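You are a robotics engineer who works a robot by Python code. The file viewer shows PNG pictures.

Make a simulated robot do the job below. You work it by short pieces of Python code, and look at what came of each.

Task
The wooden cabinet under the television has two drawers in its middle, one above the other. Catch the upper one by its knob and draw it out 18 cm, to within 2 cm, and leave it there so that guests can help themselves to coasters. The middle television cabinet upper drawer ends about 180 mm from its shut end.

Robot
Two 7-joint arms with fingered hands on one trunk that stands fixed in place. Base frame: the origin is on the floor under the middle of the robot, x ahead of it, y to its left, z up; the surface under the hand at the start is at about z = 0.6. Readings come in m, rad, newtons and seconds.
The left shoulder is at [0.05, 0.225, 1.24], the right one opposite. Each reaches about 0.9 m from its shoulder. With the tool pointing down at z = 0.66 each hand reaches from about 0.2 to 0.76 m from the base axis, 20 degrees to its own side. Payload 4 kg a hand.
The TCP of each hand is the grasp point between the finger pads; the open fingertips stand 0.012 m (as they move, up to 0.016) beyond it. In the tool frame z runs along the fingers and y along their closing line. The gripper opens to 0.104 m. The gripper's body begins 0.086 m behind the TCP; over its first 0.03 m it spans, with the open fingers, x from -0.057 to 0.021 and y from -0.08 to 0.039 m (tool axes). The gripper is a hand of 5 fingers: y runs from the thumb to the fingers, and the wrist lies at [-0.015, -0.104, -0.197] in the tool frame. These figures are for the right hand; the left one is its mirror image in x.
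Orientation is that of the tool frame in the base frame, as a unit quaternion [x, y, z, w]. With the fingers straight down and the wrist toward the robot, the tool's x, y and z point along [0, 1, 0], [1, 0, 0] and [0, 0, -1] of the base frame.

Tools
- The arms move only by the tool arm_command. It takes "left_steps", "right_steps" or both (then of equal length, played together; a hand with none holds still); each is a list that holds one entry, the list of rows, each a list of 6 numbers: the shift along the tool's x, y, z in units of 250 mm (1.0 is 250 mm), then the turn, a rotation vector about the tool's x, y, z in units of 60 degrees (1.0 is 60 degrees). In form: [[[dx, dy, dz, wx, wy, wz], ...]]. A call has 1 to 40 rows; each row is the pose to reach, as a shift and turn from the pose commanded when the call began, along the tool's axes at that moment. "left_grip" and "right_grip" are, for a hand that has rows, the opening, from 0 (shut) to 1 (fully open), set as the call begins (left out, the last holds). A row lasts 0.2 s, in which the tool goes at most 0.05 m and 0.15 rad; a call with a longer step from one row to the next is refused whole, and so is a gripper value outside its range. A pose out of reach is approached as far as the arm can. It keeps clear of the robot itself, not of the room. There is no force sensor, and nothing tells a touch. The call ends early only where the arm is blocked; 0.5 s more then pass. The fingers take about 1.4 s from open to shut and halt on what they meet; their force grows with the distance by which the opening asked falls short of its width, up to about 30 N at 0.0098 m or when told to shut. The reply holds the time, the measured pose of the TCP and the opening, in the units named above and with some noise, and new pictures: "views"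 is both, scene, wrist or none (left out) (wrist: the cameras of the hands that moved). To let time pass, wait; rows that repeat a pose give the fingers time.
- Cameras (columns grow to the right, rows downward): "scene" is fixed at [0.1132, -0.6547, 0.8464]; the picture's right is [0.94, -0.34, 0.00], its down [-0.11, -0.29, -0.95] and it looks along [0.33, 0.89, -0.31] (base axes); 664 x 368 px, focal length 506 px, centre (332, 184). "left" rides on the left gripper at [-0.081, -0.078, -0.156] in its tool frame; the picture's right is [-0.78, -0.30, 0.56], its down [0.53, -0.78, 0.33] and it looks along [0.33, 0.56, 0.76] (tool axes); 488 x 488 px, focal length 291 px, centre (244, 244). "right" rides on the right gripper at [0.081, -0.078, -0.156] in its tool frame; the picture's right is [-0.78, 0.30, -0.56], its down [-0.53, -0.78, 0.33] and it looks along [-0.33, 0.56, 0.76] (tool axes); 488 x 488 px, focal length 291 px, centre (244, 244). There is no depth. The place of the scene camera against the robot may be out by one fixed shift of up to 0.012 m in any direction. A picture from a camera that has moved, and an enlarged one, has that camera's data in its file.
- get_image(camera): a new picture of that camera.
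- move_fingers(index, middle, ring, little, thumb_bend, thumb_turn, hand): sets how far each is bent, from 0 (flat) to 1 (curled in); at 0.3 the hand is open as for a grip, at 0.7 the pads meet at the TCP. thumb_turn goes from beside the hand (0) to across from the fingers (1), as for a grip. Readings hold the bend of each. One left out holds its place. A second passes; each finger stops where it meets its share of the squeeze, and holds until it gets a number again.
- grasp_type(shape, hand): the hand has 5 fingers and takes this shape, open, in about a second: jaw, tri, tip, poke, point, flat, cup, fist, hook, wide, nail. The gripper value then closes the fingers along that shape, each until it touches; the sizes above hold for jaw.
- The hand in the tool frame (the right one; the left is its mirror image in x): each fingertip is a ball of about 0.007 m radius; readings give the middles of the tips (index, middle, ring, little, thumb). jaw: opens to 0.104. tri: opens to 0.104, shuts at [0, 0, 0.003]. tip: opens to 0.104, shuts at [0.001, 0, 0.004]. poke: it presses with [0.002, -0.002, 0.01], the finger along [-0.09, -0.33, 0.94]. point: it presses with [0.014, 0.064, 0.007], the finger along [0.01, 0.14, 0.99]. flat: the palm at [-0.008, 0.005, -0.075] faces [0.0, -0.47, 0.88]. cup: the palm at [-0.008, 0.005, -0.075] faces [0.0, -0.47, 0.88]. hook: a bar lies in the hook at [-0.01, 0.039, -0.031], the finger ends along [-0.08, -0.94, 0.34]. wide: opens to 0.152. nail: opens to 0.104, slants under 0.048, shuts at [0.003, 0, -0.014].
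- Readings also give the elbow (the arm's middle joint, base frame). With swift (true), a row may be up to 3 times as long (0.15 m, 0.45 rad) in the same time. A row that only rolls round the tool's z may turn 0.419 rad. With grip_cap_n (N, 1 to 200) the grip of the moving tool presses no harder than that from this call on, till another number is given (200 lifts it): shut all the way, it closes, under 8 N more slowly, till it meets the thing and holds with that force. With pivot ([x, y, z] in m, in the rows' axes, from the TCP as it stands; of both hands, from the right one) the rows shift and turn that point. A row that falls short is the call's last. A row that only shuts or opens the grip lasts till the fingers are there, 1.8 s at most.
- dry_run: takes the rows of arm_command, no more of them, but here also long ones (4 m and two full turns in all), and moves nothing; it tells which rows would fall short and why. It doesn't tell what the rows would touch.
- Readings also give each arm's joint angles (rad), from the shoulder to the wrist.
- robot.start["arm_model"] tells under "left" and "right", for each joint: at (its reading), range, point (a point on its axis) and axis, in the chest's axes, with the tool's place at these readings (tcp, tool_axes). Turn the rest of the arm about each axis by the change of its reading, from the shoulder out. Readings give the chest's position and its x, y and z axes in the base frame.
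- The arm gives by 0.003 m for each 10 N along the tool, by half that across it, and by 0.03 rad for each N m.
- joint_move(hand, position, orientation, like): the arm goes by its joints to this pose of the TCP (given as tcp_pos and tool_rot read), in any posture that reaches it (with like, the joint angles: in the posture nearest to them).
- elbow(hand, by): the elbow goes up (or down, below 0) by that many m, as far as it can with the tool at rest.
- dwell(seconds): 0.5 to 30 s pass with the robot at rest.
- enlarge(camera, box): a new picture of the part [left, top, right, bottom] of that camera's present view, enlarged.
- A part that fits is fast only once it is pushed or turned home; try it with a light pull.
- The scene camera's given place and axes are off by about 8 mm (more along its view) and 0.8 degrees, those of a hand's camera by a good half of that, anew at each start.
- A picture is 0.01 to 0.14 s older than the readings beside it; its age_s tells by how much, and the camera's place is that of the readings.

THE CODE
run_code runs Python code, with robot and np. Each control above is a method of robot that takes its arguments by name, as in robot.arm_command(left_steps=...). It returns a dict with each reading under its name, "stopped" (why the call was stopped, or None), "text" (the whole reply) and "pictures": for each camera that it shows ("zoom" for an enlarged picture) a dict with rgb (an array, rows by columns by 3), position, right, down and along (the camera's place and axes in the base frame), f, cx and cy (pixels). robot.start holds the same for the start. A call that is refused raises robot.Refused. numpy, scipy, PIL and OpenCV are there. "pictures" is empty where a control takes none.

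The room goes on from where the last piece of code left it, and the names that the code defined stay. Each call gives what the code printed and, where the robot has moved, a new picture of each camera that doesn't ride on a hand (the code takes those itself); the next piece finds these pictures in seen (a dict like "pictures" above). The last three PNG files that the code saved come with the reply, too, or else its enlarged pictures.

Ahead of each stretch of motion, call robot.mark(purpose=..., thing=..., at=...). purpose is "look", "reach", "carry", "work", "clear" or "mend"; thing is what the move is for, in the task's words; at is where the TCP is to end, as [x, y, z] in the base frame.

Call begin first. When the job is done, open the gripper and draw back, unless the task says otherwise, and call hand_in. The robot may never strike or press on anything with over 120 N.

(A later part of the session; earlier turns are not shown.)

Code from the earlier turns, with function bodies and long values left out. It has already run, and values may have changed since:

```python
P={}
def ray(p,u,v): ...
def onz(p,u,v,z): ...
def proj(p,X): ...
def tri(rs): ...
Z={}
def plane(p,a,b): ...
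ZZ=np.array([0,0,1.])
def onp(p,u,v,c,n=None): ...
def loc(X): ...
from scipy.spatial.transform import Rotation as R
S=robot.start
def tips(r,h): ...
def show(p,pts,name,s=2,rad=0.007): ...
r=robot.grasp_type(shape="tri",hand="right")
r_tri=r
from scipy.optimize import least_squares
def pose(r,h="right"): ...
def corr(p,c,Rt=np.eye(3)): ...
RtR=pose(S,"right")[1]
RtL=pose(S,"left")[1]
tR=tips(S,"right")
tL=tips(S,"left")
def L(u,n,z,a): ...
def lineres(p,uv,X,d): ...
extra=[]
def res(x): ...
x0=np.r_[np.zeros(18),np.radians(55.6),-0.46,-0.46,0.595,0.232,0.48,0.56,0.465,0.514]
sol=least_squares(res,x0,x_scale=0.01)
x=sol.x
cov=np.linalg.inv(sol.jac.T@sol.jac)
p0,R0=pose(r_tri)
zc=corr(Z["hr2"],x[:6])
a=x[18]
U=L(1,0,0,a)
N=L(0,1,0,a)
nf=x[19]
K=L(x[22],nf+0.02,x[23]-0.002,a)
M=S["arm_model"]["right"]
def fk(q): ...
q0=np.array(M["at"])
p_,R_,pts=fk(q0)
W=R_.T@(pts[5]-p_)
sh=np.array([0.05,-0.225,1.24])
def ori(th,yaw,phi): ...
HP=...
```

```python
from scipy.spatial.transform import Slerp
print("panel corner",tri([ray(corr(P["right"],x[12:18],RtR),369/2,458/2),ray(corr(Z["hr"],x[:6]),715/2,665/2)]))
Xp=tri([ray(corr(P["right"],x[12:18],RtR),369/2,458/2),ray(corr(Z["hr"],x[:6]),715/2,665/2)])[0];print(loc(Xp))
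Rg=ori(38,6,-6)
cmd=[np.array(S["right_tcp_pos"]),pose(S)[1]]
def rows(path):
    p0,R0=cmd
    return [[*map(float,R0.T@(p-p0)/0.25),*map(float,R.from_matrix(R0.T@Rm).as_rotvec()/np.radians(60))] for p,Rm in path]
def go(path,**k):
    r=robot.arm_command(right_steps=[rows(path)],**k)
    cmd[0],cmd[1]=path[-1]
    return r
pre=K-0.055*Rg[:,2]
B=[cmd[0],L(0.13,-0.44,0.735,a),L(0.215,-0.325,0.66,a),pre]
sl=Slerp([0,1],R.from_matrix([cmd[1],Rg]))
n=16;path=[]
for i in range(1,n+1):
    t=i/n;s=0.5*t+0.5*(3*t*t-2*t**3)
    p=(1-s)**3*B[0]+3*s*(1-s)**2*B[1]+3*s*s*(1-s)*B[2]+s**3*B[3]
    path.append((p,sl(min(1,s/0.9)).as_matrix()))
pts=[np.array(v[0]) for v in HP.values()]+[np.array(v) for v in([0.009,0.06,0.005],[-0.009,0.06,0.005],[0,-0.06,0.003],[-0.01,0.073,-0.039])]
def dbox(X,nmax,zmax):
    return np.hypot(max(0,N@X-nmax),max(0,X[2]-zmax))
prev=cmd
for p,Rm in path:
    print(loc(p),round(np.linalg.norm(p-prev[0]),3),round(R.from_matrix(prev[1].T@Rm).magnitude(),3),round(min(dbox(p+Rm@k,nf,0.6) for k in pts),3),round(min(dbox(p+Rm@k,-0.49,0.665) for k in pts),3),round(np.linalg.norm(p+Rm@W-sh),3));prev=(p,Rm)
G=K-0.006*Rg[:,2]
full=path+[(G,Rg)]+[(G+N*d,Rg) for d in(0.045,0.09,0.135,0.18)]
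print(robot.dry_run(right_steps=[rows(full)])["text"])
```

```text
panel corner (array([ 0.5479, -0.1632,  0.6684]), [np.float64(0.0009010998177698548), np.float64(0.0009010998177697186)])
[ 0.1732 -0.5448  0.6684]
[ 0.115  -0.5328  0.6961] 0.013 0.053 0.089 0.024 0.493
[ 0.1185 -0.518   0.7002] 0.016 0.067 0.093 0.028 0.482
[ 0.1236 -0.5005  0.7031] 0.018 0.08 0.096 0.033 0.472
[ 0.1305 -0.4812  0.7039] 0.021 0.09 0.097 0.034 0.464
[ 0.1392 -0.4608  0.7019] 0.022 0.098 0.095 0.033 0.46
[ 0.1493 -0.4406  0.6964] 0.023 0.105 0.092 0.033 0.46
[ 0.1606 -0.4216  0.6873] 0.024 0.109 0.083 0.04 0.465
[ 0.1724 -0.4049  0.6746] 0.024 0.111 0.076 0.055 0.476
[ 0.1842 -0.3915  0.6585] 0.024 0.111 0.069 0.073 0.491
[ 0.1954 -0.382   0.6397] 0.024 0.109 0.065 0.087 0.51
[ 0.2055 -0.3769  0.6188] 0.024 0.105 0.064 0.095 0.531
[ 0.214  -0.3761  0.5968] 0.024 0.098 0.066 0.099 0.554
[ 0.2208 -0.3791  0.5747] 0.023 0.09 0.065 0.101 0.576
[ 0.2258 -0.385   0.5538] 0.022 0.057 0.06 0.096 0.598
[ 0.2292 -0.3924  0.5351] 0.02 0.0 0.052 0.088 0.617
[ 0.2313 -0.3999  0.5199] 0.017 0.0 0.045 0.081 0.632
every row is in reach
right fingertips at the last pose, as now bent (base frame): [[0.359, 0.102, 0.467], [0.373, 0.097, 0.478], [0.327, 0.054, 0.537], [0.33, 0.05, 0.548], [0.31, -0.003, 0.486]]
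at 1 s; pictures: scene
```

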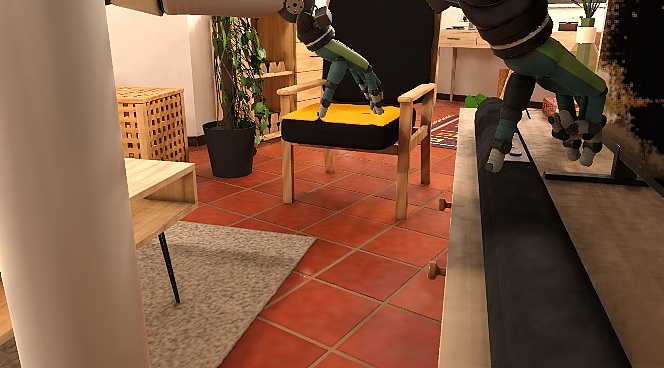

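```python
robot.mark(purpose="reach",thing="knob of the upper drawer",at=[float(v) for v in pre])
r1=go(path,right_grip=0.58,views="both")
print(r1["text"]);print(loc(pose(r1)[0]),loc(pre))
P["r1"]=robot.get_image(camera="right")["pictures"]["right"]
print(proj(P["r1"],K))
u,v=proj(P["r1"],K)
Z["r1"]=robot.enlarge(camera="right",box=[int(u-70),int(v-70),int(u+70),int(v+70)])["pictures"]["zoom"]
Z["s1"]=robot.enlarge(camera="scene",box=[330,200,490,300])["pictures"]["zoom"]
Rt1=pose(r1)[1]
show(corr(P["r1"],x[12:18],Rt1),list(tips(r1,"right"))+[K],"a.png");show(corr(Z["r1"],x[12:18],Rt1),[K],"b.png",rad=0.0155);show(corr(Z["s1"],x[:6]),list(tips(r1,"right"))+[K],"c.png")
```

```text
time: 4.6
left_tcp_pos: [0.4742, 0.2508, 0.6729]
left_tool_rot: [0.707, 0.707, 0.0, 0.0]
left_opening: 0.1035
left_shape: jaw
left_bend: [0.3, 0.3, 0.3, 0.3, 0.3, 0.97]
left_fingertips: [[-0.0055, 0.0582, 0.0025], [0.0107, 0.0585, 0.0043], [0.028, 0.0601, -0.0001], [0.0437, 0.0563, -0.0188], [-0.0006, -0.0595, 0.002]]
left_joint angles: [-0.059, 0.346, -0.23, 1.653, 0.133, -0.892, 0.318]
left_elbow: [0.0495, 0.3377, 0.913]
right_tcp_pos: [0.4633, -0.0331, 0.5198]
right_tool_rot: [0.214, 0.919, -0.128, 0.304]
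right_opening: 0.0596
right_shape: tri
right_bend: [0.47, 0.47, 0.95, 0.96, 0.47, 1.0]
right_fingertips: [[0.0084, 0.0372, 0.0037], [-0.009, 0.0375, 0.0043], [-0.0254, -0.0064, -0.0546], [-0.0363, -0.0082, -0.0618], [0.0003, -0.0378, 0.0034]]
right_joint angles: [0.346, 0.14, -1.281, 0.876, -0.698, -0.478, 0.581]
right_elbow: [0.1728, -0.2566, 0.9148]
right joints allow a turn about the tool's z of: [0.698, -1.396]
chest position: [-0.0008, -0.0001, 1.2401]
chest axes: [[1.0, 0.0, 0.0], [0.0, 1.0, 0.0], [0.0, 0.0, 1.0]]
[ 0.2332 -0.4017  0.5198] [ 0.2313 -0.3999  0.5199]
[202.2362 313.0603]
at 5 s; pictures: scene, a.png, b.png, c.png
```

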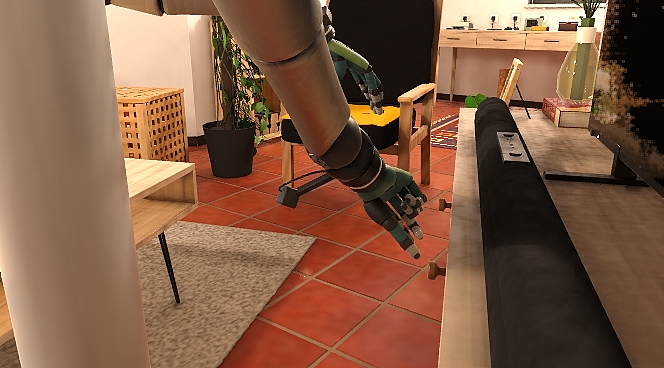

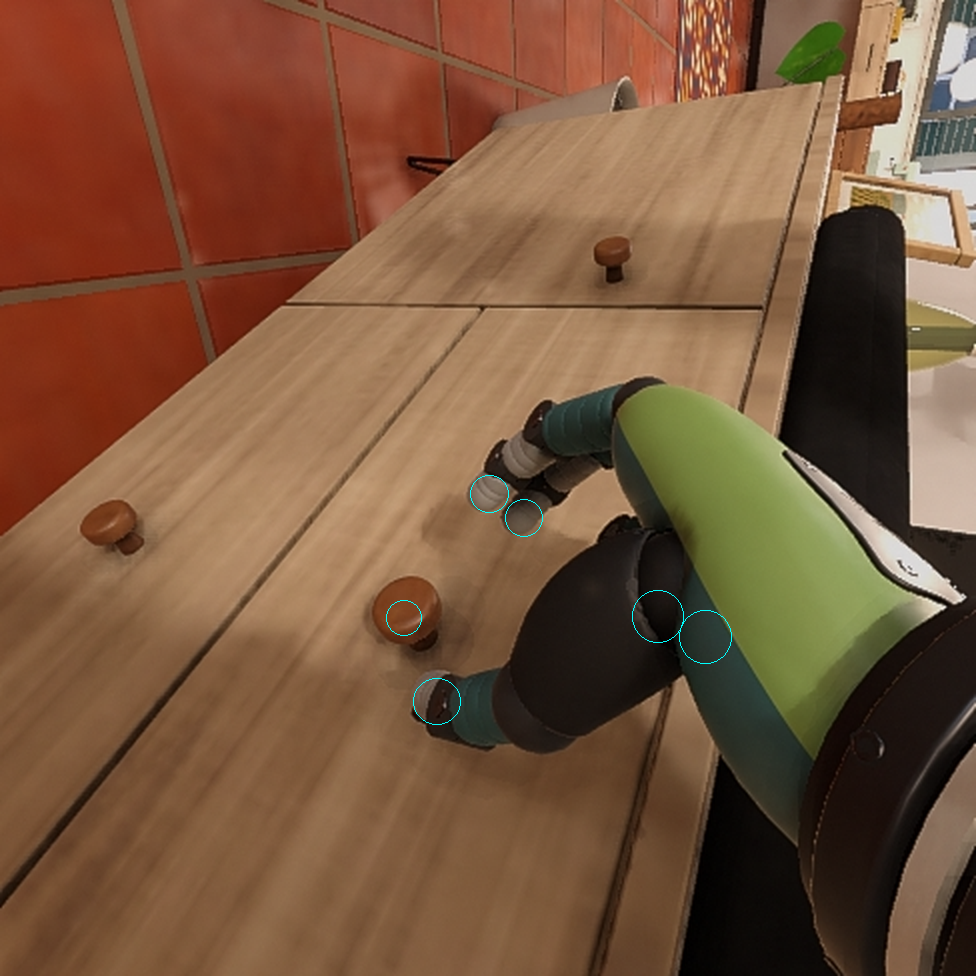

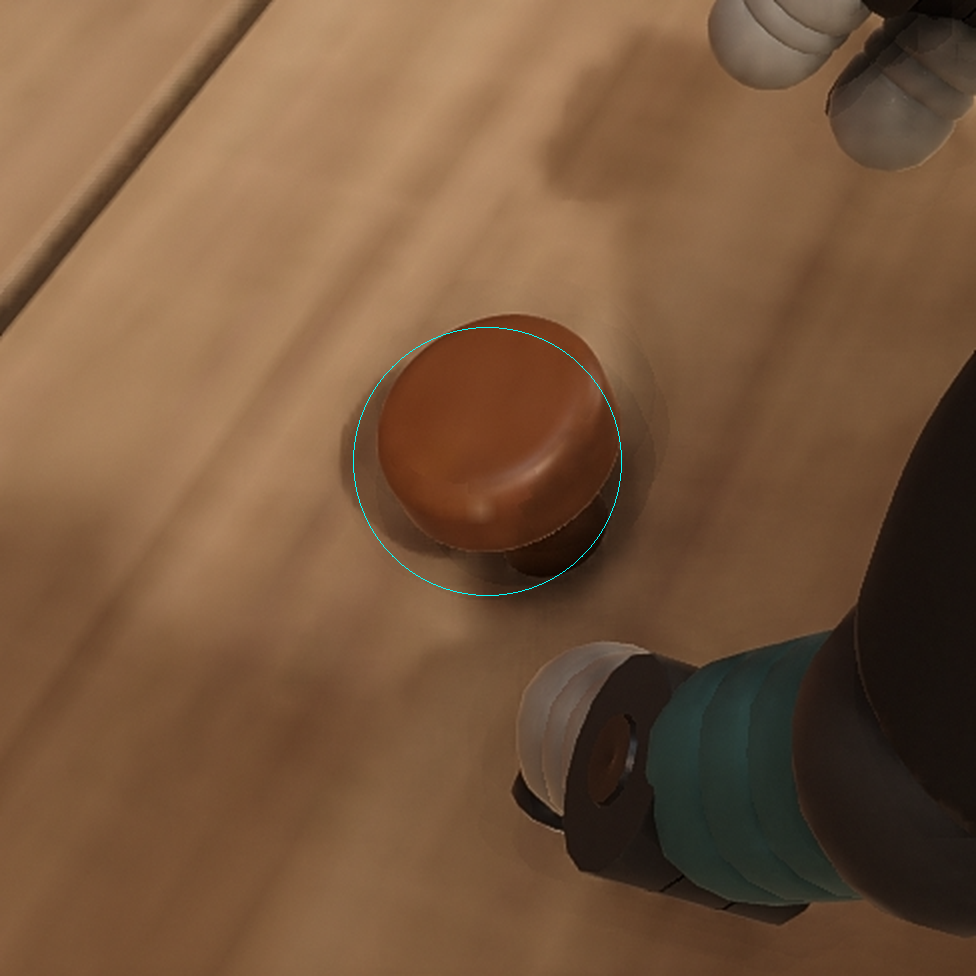

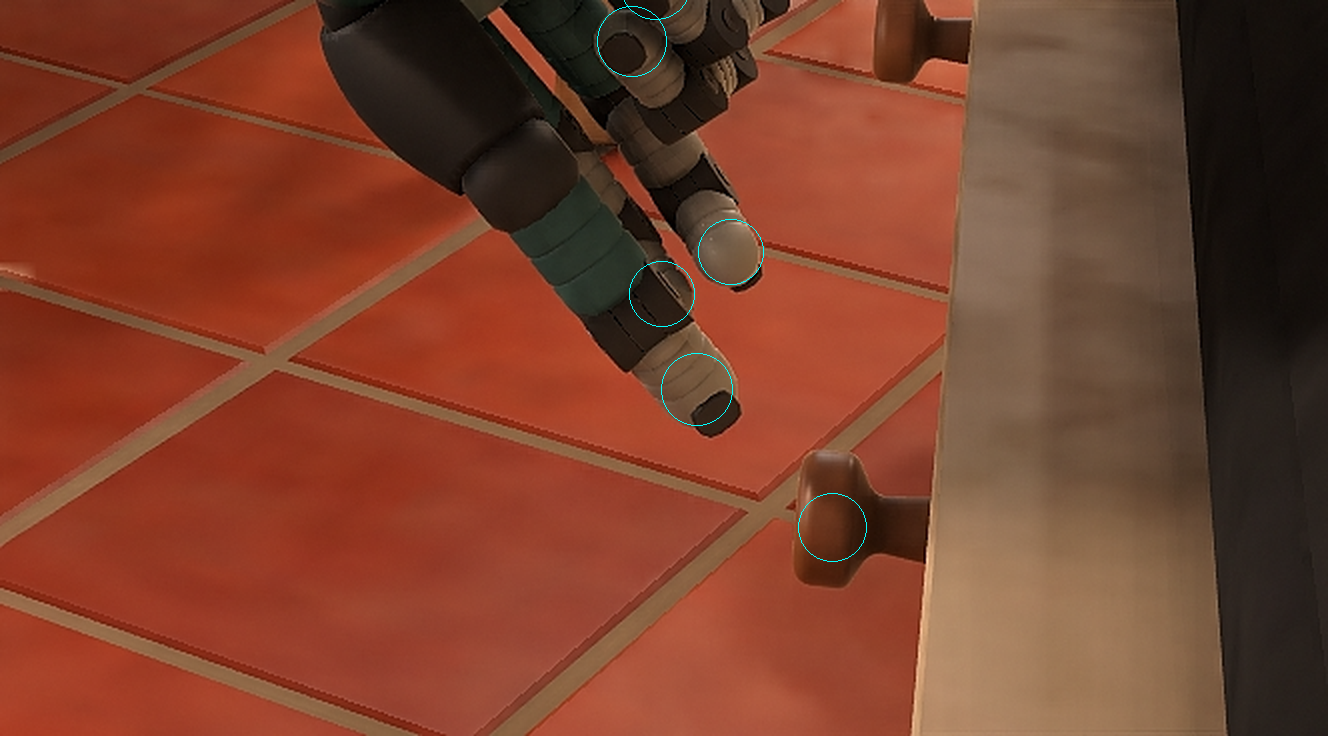

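```python
t1=tips(r1,"right")
def ex1(o,pt,s,l,rr,x):
    a,nf,ne,zt,uk,zk,ud,zd,ug=x[18:27];h=x[27]
    pt(rr(Z["r1"],Rt1),(499/2,433/2),L(uk,nf+0.020,zk,a),0.0006)
    pt(s(Z["s1"]),(829/2,519/2),L(uk,nf+0.020,zk,a),0.0006)
    pt(s(Z["s1"]),(702/2,396/2),t1[4],0.001);pt(s(Z["s1"]),(730/2,254/2),t1[1],0.0007);pt(s(Z["s1"]),(633/2,40/2),t1[2],0.001)
    pt(rr(Z["r1"],Rt1),(768/2,30/2),t1[0],0.0007);pt(rr(Z["r1"],Rt1),(890/2,110/2),t1[1],0.0007);pt(rr(Z["r1"],Rt1),(600/2,725/2),t1[4],0.001)
    p=rr(P["r1"],Rt1)
    pt(p,(612/2,252/2),L(ud,nf+0.02,zd,a),0.0015)
    pt(p,(109/2,523/2),L(uk,nf+0.02,x[28],a),0.0015)
    pt(p,(482/2,308/2),L(ug,nf+h,x[29],a),0.0015)
    Uu=L(1,0,0,a)
    o.append([lineres(p,uv,L(0.3,nf+h,x[29],a),Uu)/0.002 for uv in[(0,449),(241,154)]])
    o.append([lineres(p,uv,L(ug,nf+h,0.4,a),ZZ)/0.002 for uv in[(143,152),(381,153.5)]])
    o.append([h/0.004])
extra=[ex1]
sol=least_squares(res,np.r_[x[:27],0,0.27,0.37],x_scale=0.01,loss="soft_l1");x=sol.x
cov=np.linalg.inv(sol.jac.T@sol.jac)
print(x[:18].reshape(3,6));print(np.degrees(x[18]),x[19:]);print(np.sqrt(np.diag(cov))[18:]);print(sol.fun.round(1))
K2=L(x[22],x[19]+0.02,x[23],x[18]);print(K2,loc(K2),loc(K))
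print("direct",tri([ray(corr(Z["r1"],x[12:18],Rt1),499/2,433/2),ray(corr(Z["s1"],x[:6]),829/2,519/2)]))
zs=corr(Z["s1"],x[:6])
for uv in [(793,520),(865,520),(880,522),(928,528),(829,450),(829,587)]:
    print(uv,loc(onp(zs,uv[0]/2,uv[1]/2,U@K2,U)))
zr=corr(Z["r1"],x[12:18],Rt1)
o_,d_=ray(zr,556/2,532/2);print("stem base",tri([(o_,d_),(K2,N)]),loc(tri([(o_,d_),(K2,N)])[0]))
```

```text
[[-0.0036  0.0071 -0.0061  0.001   0.      0.0028]
 [ 0.0006 -0.0011  0.0025  0.0019  0.0003 -0.0011]
 [ 0.0006 -0.0059 -0.0092 -0.0009  0.0042  0.004 ]]
55.73035259300075 [-0.453  -0.4538  0.5976  0.2336  0.4774  0.5538  0.4687  0.5106  0.0004  0.2697  0.3756]
[0.0032 0.001  0.0009 0.0023 0.0016 0.0008 0.003  0.0015 0.0028 0.0014 0.0031 0.0018]
[-0.4  0.8 -0.7  0.1  0.   0.3  0.2 -0.4  0.8  0.4  0.1 -0.2  0.2 -2.  -3.1 -0.2  0.8  0.8  0.4 -0.8 -0.3  0.4  0.7 -0.2  0.2 -0.3  0.2  0.2 -0.
 -1.  -0.  -0.  -0.  -0.4  0.3 -0.7 -0.5 -0.6  0.   0.2 -1.6  0.1  0.6  0.2 -0.4 -0.  -0.6  0.4  0.   0.8 -0.5 -0.  -0.  -0.3  1.1 -0.6 -0.   0.1
 -0.3 -0.4 -0.9  0.1  0.   0.2 -0.2  0.2  0.8 -0.  -0.6 -0.9  0.7 -0.2 -0.   0.6  0.9 -0.3  0.6  0.1 -0.3  1.2  0.3  0.1  0.  -0.2  0.8 -1.2  0.2
  0.2 -0.3 -0.5  0.1]
[ 0.4894 -0.0508  0.4774] [ 0.2333 -0.4332  0.4774] [ 0.2303 -0.4341  0.4768]
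direct (array([ 0.4891, -0.0506,  0.4775]), [np.float64(0.00017775589336292244), np.float64(0.0001777558933631455)])
(793, 520) [ 0.2333 -0.4255  0.4761]
(865, 520) [ 0.2333 -0.44    0.478 ]
(880, 522) [ 0.2333 -0.4431  0.4779]
(928, 528) [ 0.2333 -0.4528  0.4778]
(829, 450) [ 0.2333 -0.4318  0.4929]
(829, 587) [ 0.2333 -0.4337  0.4616]
stem base (array([ 0.5076, -0.0631,  0.4774]), [np.float64(8.617262979692808e-05), np.float64(8.617262979686298e-05)]) [ 0.2333 -0.4552  0.4774]
at 5 s; pictures: none, as the robot has not moved
```

```python
a=x[18];U=L(1,0,0,a);N=L(0,1,0,a);nf=x[19]
rn=robot.get_image(camera="scene")
pm,Rm=pose(rn) if "right_tcp_pos" in rn else pose(r1)
print(loc(pm),loc(cmd[0]),R.from_matrix(cmd[1].T@Rm).as_rotvec())
G=K2-0.0008*N+0.0035*ZZ
print(loc(G),np.linalg.norm(G+Rg@W-sh))
cmd[0]=pm.copy()
path=[(pm+(G-pm)*s,Rg) for s in(0.2,0.48,0.74,0.92,1.0)]
d=robot.dry_run(right_steps=[rows(path)])["text"];print(d)
if d.startswith("every row"):
    robot.mark(purpose="reach",thing="knob of the upper drawer",at=[float(v) for v in G])
    r2=go(path);print(r2["text"]);print(loc(pose(r2)[0]),loc(G))
    Z["r2"]=robot.enlarge(camera="right",box=[170,210,330,370])["pictures"]["zoom"]
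    Z["s2"]=robot.enlarge(camera="scene",box=[360,210,490,300])["pictures"]["zoom"]
    print([loc(t-K2) for t in tips(r2,"right")])
```

```text
[ 0.2335 -0.4015  0.5198] [ 0.2316 -0.3998  0.5199] [ 0.0015 -0.0022  0.0007]
[ 0.2336 -0.4338  0.4809] 0.674854721367993
every row is in reach
right fingertips at the last pose, as now bent (base frame): [[0.501, -0.018, 0.469], [0.514, -0.024, 0.48], [0.475, -0.046, 0.54], [0.479, -0.048, 0.553], [0.472, -0.086, 0.483]]
time: 5.9
left_tcp_pos: [0.4743, 0.2509, 0.6728]
left_tool_rot: [0.707, 0.707, 0.0, 0.0]
left_opening: 0.1035
left_shape: jaw
left_bend: [0.3, 0.3, 0.3, 0.3, 0.3, 0.97]
left_fingertips: [[-0.0055, 0.0582, 0.0025], [0.0107, 0.0585, 0.0043], [0.028, 0.0601, -0.0001], [0.0437, 0.0563, -0.0188], [-0.0006, -0.0595, 0.002]]
left_joint angles: [-0.059, 0.346, -0.23, 1.653, 0.133, -0.892, 0.318]
left_elbow: [0.0495, 0.3377, 0.913]
right_tcp_pos: [0.4886, -0.0515, 0.4825]
right_tool_rot: [0.214, 0.919, -0.128, 0.304]
right_opening: 0.0596
right_shape: tri
right_bend: [0.47, 0.47, 0.95, 0.96, 0.47, 1.0]
right_fingertips: [[0.0084, 0.0372, 0.0037], [-0.009, 0.0375, 0.0043], [-0.0254, -0.0064, -0.0546], [-0.0363, -0.0082, -0.0618], [0.0003, -0.0378, 0.0034]]
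right_joint angles: [0.41, -0.023, -1.257, 0.44, -1.211, -0.295, 1.115]
right_elbow: [0.1949, -0.1994, 0.9198]
right joints allow a turn about the tool's z of: [0.0, 0.0]
chest position: [-0.0006, 0.0, 1.2401]
chest axes: [[1.0, 0.0, -0.0001], [0.0, 1.0, -0.0001], [0.0001, 0.0001, 1.0]]
[ 0.2326 -0.4328  0.4825] [ 0.2336 -0.4338  0.4809]
[array([ 0.0344,  0.0083, -0.0069]), array([ 0.0373, -0.0055,  0.0033]), array([-0.0027,  0.0139,  0.0641]), array([-0.0027,  0.0097,  0.0766]), array([-0.0386, -0.0055,  0.0062])]
at 6 s; pictures: scene, 025_zoom.png, 026_zoom.png
```

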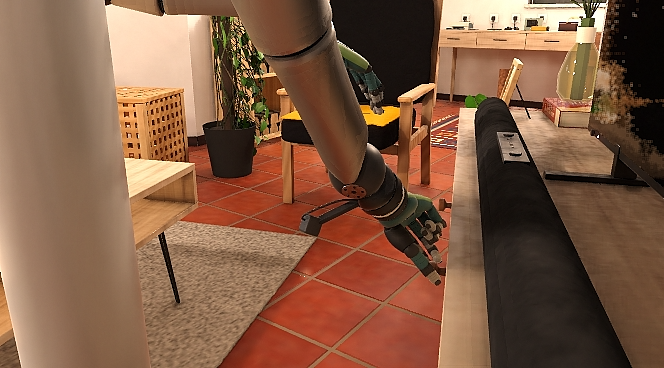

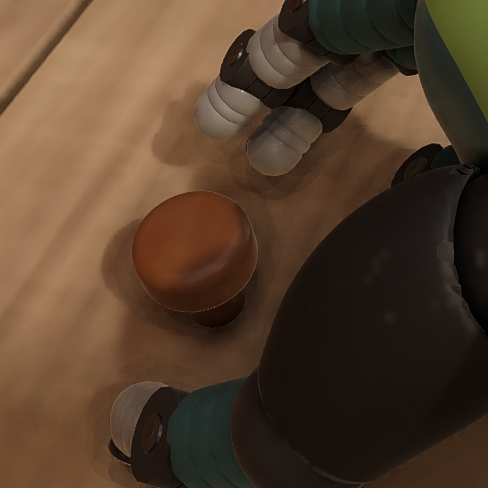

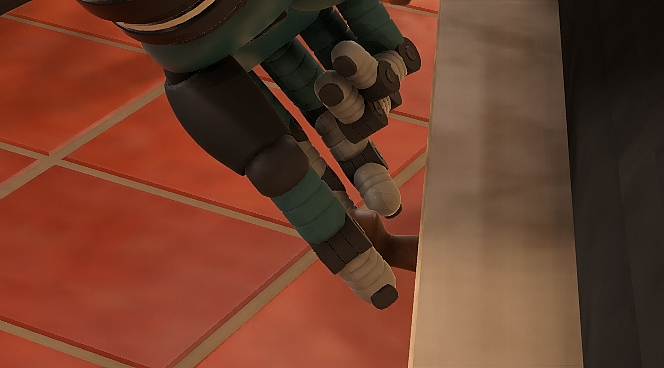

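```python
robot.mark(purpose="reach",thing="knob of the upper drawer",at=[float(v) for v in G])
r3=go([(cmd[0].copy(),cmd[1])],right_grip=0.0)
print(r3["text"]);print(loc(pose(r3)[0]))
Z["r3"]=robot.enlarge(camera="right",box=[170,210,330,370])["pictures"]["zoom"]
Z["s3"]=robot.enlarge(camera="scene",box=[360,210,490,300])["pictures"]["zoom"]
print([loc(t-K2) for t in tips(r3,"right")])
```

```text
time: 8.2
left_tcp_pos: [0.4743, 0.2508, 0.6729]
left_tool_rot: [0.707, 0.707, 0.0, 0.0]
left_opening: 0.1035
left_shape: jaw
left_bend: [0.3, 0.3, 0.3, 0.3, 0.3, 0.97]
left_fingertips: [[-0.0055, 0.0582, 0.0025], [0.0107, 0.0585, 0.0043], [0.028, 0.0601, -0.0001], [0.0437, 0.0563, -0.0188], [-0.0006, -0.0595, 0.002]]
left_joint angles: [-0.059, 0.346, -0.23, 1.653, 0.133, -0.892, 0.318]
left_elbow: [0.0495, 0.3377, 0.913]
right_tcp_pos: [0.4889, -0.0524, 0.4835]
right_tool_rot: [0.214, 0.919, -0.129, 0.305]
right_opening: 0.0169
right_shape: tri
right_bend: [0.61, 0.67, 0.99, 0.99, 0.62, 1.0]
right_fingertips: [[0.0088, 0.018, 0.0039], [-0.0082, 0.0117, 0.0032], [-0.0239, -0.0063, -0.0613], [-0.0358, -0.0077, -0.0657], [0.0019, -0.0173, 0.0027]]
right_joint angles: [0.41, -0.023, -1.257, 0.438, -1.211, -0.297, 1.117]
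right_elbow: [0.1949, -0.1994, 0.9198]
right joints allow a turn about the tool's z of: [0.0, 0.0]
chest position: [-0.0007, -0.0002, 1.2401]
chest axes: [[1.0, -0.0001, 0.0], [0.0001, 1.0, 0.0001], [0.0, -0.0001, 1.0]]
[ 0.232  -0.4335  0.4835]
[array([ 0.0148,  0.0057, -0.0043]), array([ 0.0111, -0.0076,  0.0074]), array([-0.0032,  0.0186,  0.0694]), array([-0.0027,  0.012 ,  0.0803]), array([-0.0191, -0.0025,  0.0047])]
at 8 s; pictures: scene, 029_zoom.png, 030_zoom.png
```

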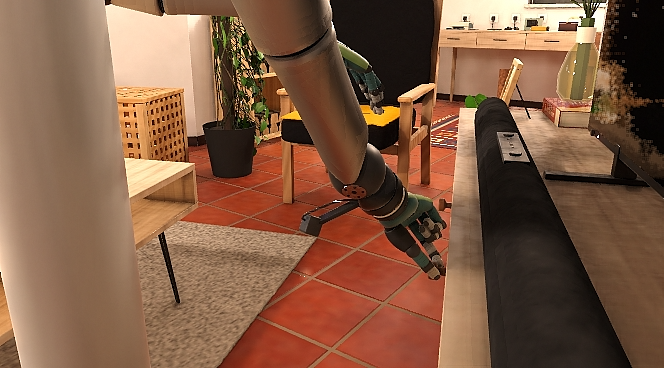

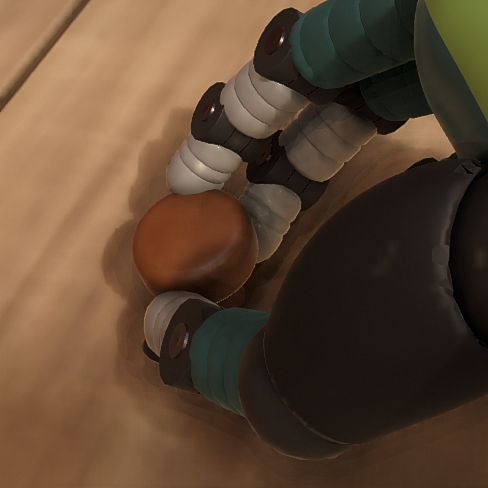

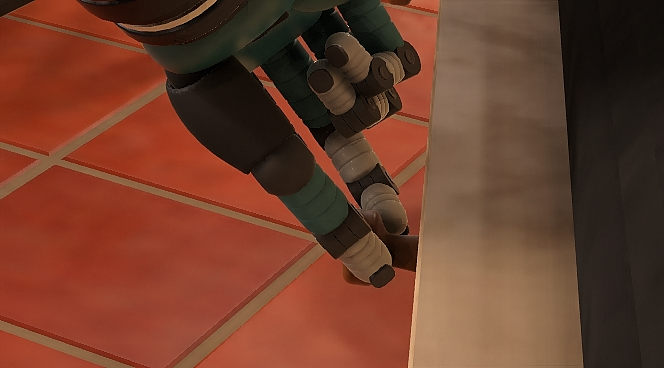

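```python
p_s=cmd[0].copy();n=14
path=[(p_s+N*0.181*(3*t*t-2*t**3),Rg) for t in np.arange(1,n+1)/n]
d=robot.dry_run(right_steps=[rows(path)])["text"];print(d)
if d.startswith("every row"):
    robot.mark(purpose="work",thing="upper drawer, by its knob",at=[float(v) for v in path[-1][0]])
    r4=go(path);print(r4["text"]);print(loc(pose(r4)[0]),loc(pose(r4)[0]-pose(r3)[0]))
    Z["r4"]=robot.enlarge(camera="right",box=[170,210,330,370])["pictures"]["zoom"]
    P["l4"]=robot.get_image(camera="left")["pictures"]["left"];P["r4"]=robot.get_image(camera="right")["pictures"]["right"]
    show(Z["r4"],[],"a.png",1);show(P["l4"],[],"b.png");show(P["r4"],[],"c.png")
```

```text
every row is in reach
right fingertips at the last pose, as now bent (base frame): [[0.342, 0.067, 0.47], [0.352, 0.057, 0.483], [0.322, 0.059, 0.544], [0.327, 0.056, 0.556], [0.331, 0.034, 0.48]]
time: 11.5
left_tcp_pos: [0.4743, 0.2509, 0.6728]
left_tool_rot: [0.707, 0.707, 0.0, 0.0]
left_opening: 0.1035
left_shape: jaw
left_bend: [0.3, 0.3, 0.3, 0.3, 0.3, 0.97]
left_fingertips: [[-0.0055, 0.0582, 0.0025], [0.0107, 0.0585, 0.0043], [0.028, 0.0601, -0.0001], [0.0437, 0.0563, -0.0188], [-0.0006, -0.0595, 0.002]]
left_joint angles: [-0.059, 0.346, -0.23, 1.653, 0.133, -0.892, 0.318]
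left_elbow: [0.0495, 0.3377, 0.913]
right_tcp_pos: [0.3414, 0.0507, 0.4828]
right_tool_rot: [0.21, 0.92, -0.127, 0.305]
right_opening: 0.0096
right_shape: tri
right_bend: [0.63, 0.7, 1.0, 1.0, 0.64, 1.0]
right_fingertips: [[0.0062, 0.0159, 0.0036], [-0.0083, 0.0064, 0.002], [-0.0253, -0.0048, -0.0648], [-0.0372, -0.0062, -0.0692], [-0.0059, -0.0108, 0.0005]]
right_joint angles: [0.208, -0.063, -1.435, 0.691, -0.988, -0.639, 0.897]
right_elbow: [0.1249, -0.1831, 0.9001]
right joints allow a turn about the tool's z of: [0.175, -1.047]
chest position: [-0.0005, 0.0, 1.2401]
chest axes: [[1.0, 0.0, -0.0001], [0.0, 1.0, -0.0001], [0.0001, 0.0001, 1.0]]
[ 0.2341 -0.2536  0.4828] [ 0.0021  0.1799 -0.0007]
at 12 s; pictures: scene, a.png, b.png, c.png
```

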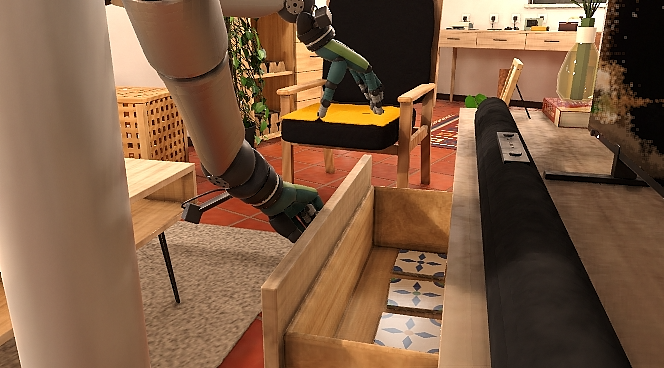

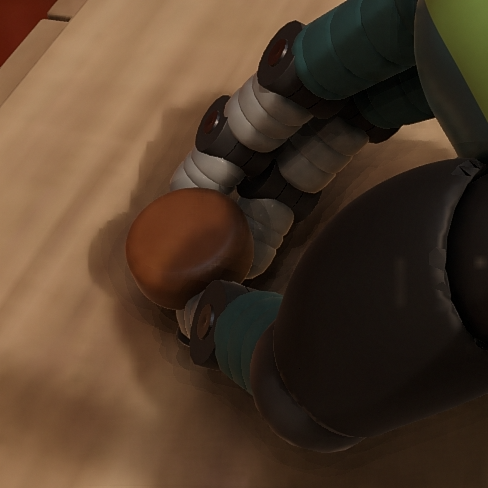

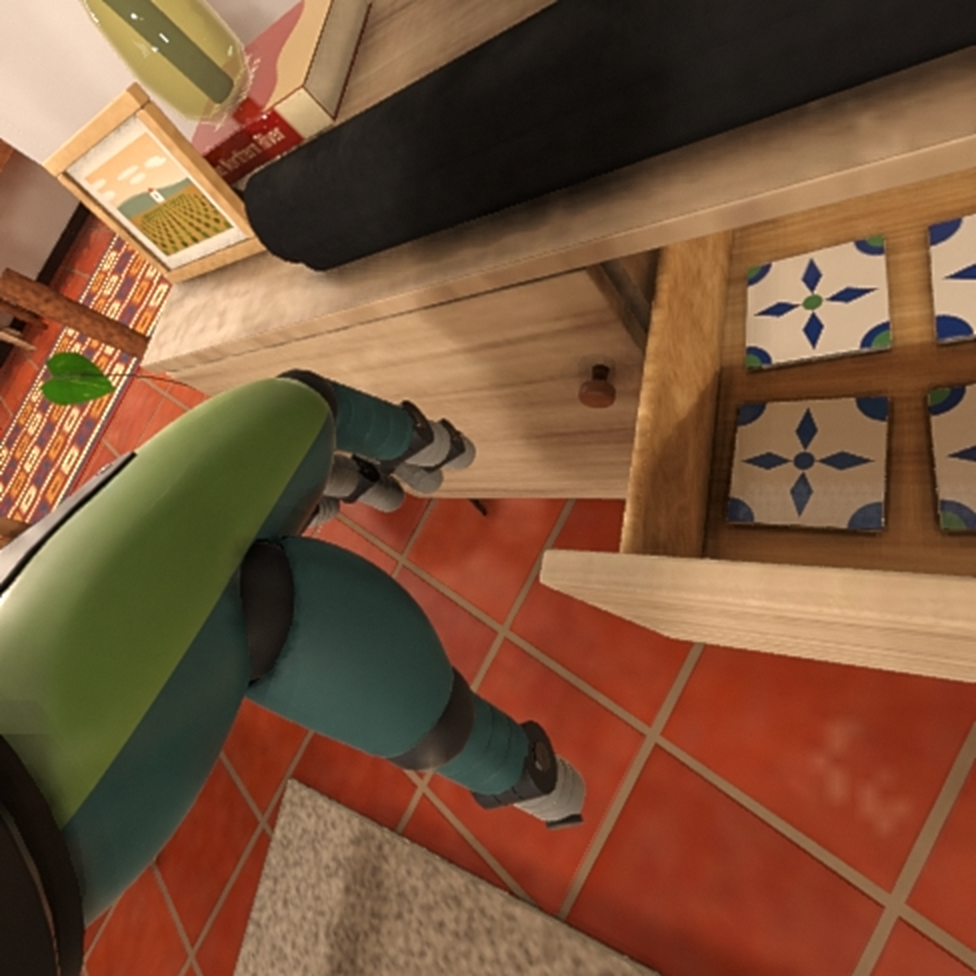

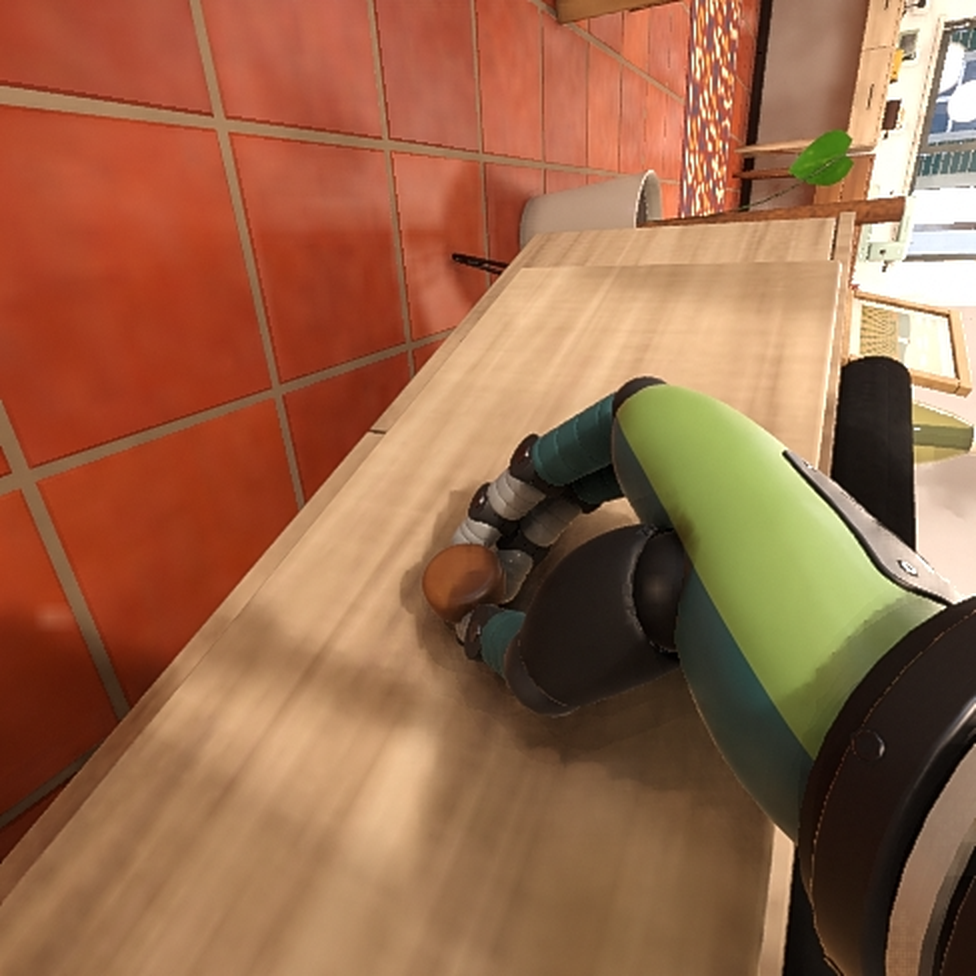

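```python
Rt4=pose(r4)[1]
cl=corr(P["l4"],x[6:12],RtL);cr=corr(P["r4"],x[12:18],Rt4)
Z["s4"]=robot.enlarge(camera="scene",box=[320,140,460,220])["pictures"]["zoom"]
Z["l4"]=robot.enlarge(camera="left",box=[255,250,355,350])["pictures"]["zoom"]
X,e=tri([ray(cl,540/2,581/2),ray(cr,839/2,262/2),ray(corr(seen["scene"],x[:6]),365,155)]);print(loc(X),e,"travel",N@X-nf-x[27])
X,e=tri([ray(cl,670/2,636/2),ray(cr,523/2,268/2)]);print(loc(X),e,"travel",N@X-nf-x[27])
zk=corr(Z["r4"],x[12:18],Rt4);X,e=tri([ray(zk,189,249),(K2,N)]);print("knob",loc(X),e,N@(X-K2))
```

```text
[ 0.5108 -0.2727  0.5775] [np.float64(0.0017040048983061728), np.float64(0.0007339839450633036), np.float64(0.0010738727172262192)] travel 0.1799168819105431
[ 0.509  -0.2714  0.3807] [np.float64(0.00029384859264873617), np.float64(0.00029384859264884334)] travel 0.1812731171743054
knob [ 0.2338 -0.2511  0.4776] [np.float64(0.00026741023799292706), np.float64(0.0002674102379929398)] 0.18197962927046207
at 12 s; pictures: 038_zoom.png, 039_zoom.png
```

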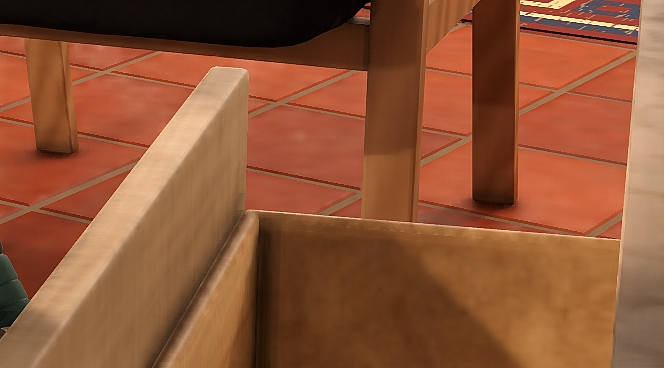

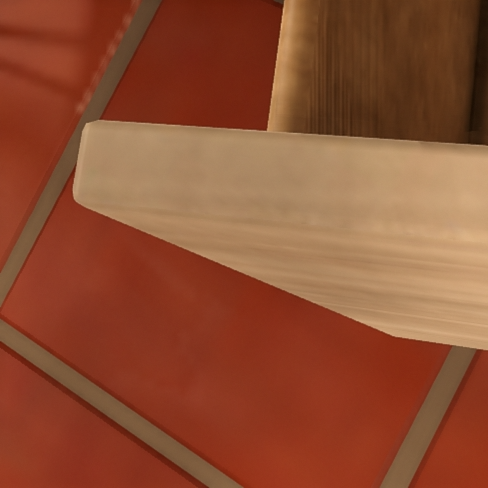

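```python
p_e=cmd[0].copy()
B=[p_e,p_e-0.055*Rg[:,2],p_e+0.055*N+0.10*ZZ,p_e+0.055*N+0.17*ZZ]
n=9;path=[]
for i in range(1,n+1):
    t=i/n;s=0.4*t+0.6*(3*t*t-2*t**3)
    path.append(((1-s)**3*B[0]+3*s*(1-s)**2*B[1]+3*s*s*(1-s)*B[2]+s**3*B[3],Rg))
d=robot.dry_run(right_steps=[rows(path)])["text"];print(d)
if d.startswith("every row"):
    robot.mark(purpose="clear",thing="knob of the upper drawer",at=[float(v) for v in path[-1][0]])
    r5=go([(p_e,Rg)],right_grip=0.6);print(r5["right_opening"],r5["right_fingertips"],r5["stopped"])
    if r5["right_opening"]>0.052:
        r6=go(path,right_grip=1.0);print(r6["text"])
        P["l6"]=robot.get_image(camera="left")["pictures"]["left"];P["r6"]=robot.get_image(camera="right")["pictures"]["right"]
        Z["s6"]=robot.enlarge(camera="scene",box=[320,140,460,220])["pictures"]["zoom"]
        Z["l6"]=robot.enlarge(camera="left",box=[255,250,355,350])["pictures"]["zoom"]
        show(Z["s6"],[],"a.png",1);show(Z["l6"],[],"b.png",1);show(P["r6"],[],"c.png")
```

```text
every row is in reach
right fingertips at the last pose, as now bent (base frame): [[0.297, 0.096, 0.642], [0.303, 0.084, 0.653], [0.276, 0.093, 0.718], [0.281, 0.09, 0.729], [0.292, 0.07, 0.654]]
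0.0635 [[0.0092, 0.0385, 0.0036], [-0.0076, 0.039, 0.0039], [-0.0247, -0.0074, -0.0555], [-0.0374, -0.0084, -0.0629], [0.0001, -0.0387, 0.0034]] None
time: 15.3
left_tcp_pos: [0.4742, 0.2509, 0.6729]
left_tool_rot: [0.707, 0.707, 0.0, 0.0]
left_opening: 0.1035
left_shape: jaw
left_bend: [0.3, 0.3, 0.3, 0.3, 0.3, 0.97]
left_fingertips: [[-0.0055, 0.0582, 0.0025], [0.0107, 0.0585, 0.0043], [0.028, 0.0601, -0.0001], [0.0437, 0.0563, -0.0188], [-0.0006, -0.0595, 0.002]]
left_joint angles: [-0.059, 0.346, -0.23, 1.653, 0.133, -0.892, 0.318]
left_elbow: [0.0495, 0.3377, 0.913]
right_tcp_pos: [0.2926, 0.0803, 0.6524]
right_tool_rot: [0.214, 0.919, -0.129, 0.305]
right_opening: 0.0974
right_shape: tri
right_bend: [0.31, 0.3, 0.95, 0.96, 0.34, 0.97]
right_fingertips: [[0.0086, 0.0565, 0.0036], [-0.0078, 0.0582, 0.0033], [-0.0247, -0.0074, -0.0555], [-0.0359, -0.0096, -0.0617], [0.0003, -0.06, 0.002]]
right_joint angles: [0.152, 0.166, -1.45, 1.564, -0.625, -1.124, 0.333]
right_elbow: [0.1061, -0.2611, 0.8941]
right joints allow a turn about the tool's z of: [0.349, -1.92]
chest position: [-0.0007, -0.0001, 1.2401]
chest axes: [[1.0, 0.0, 0.0], [0.0, 1.0, 0.0], [0.0, 0.0, 1.0]]
at 16 s; pictures: scene, a.png, b.png, c.png
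```

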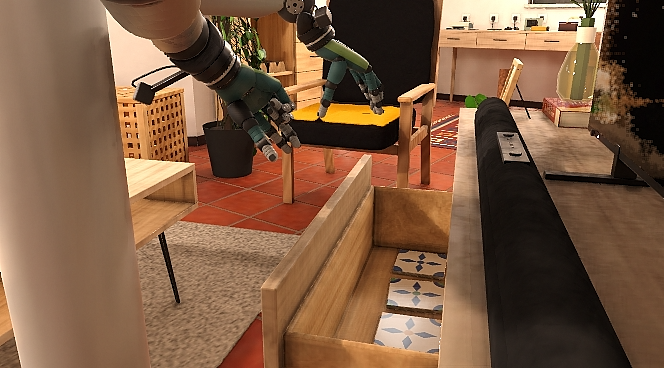

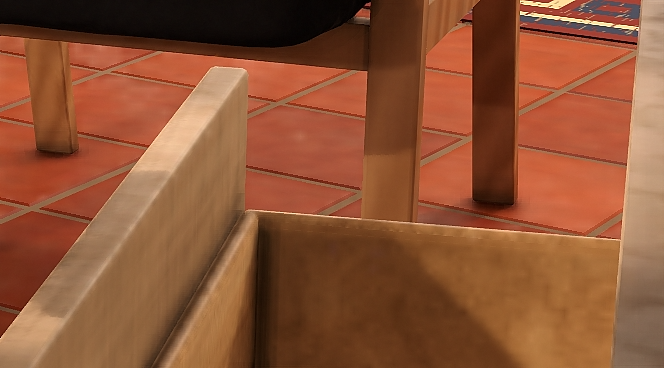

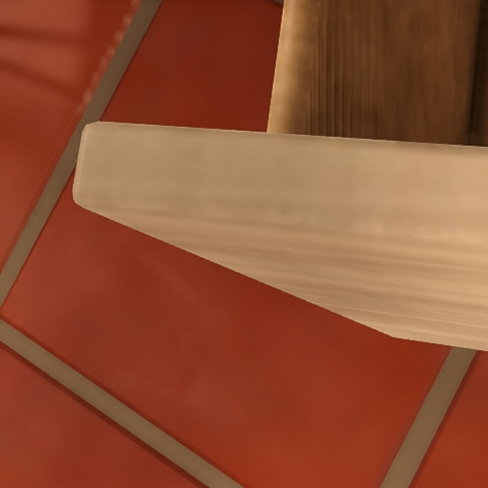

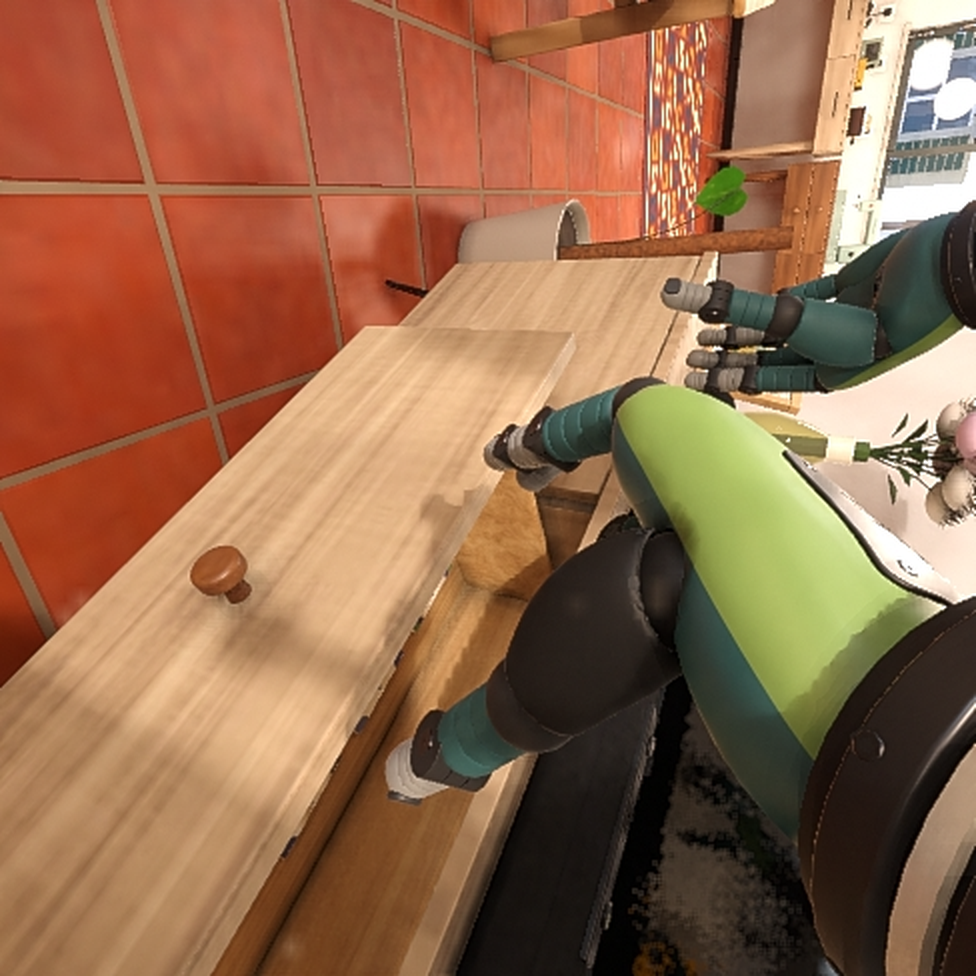

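Request:
hand_in()

```text
Handed in.
```

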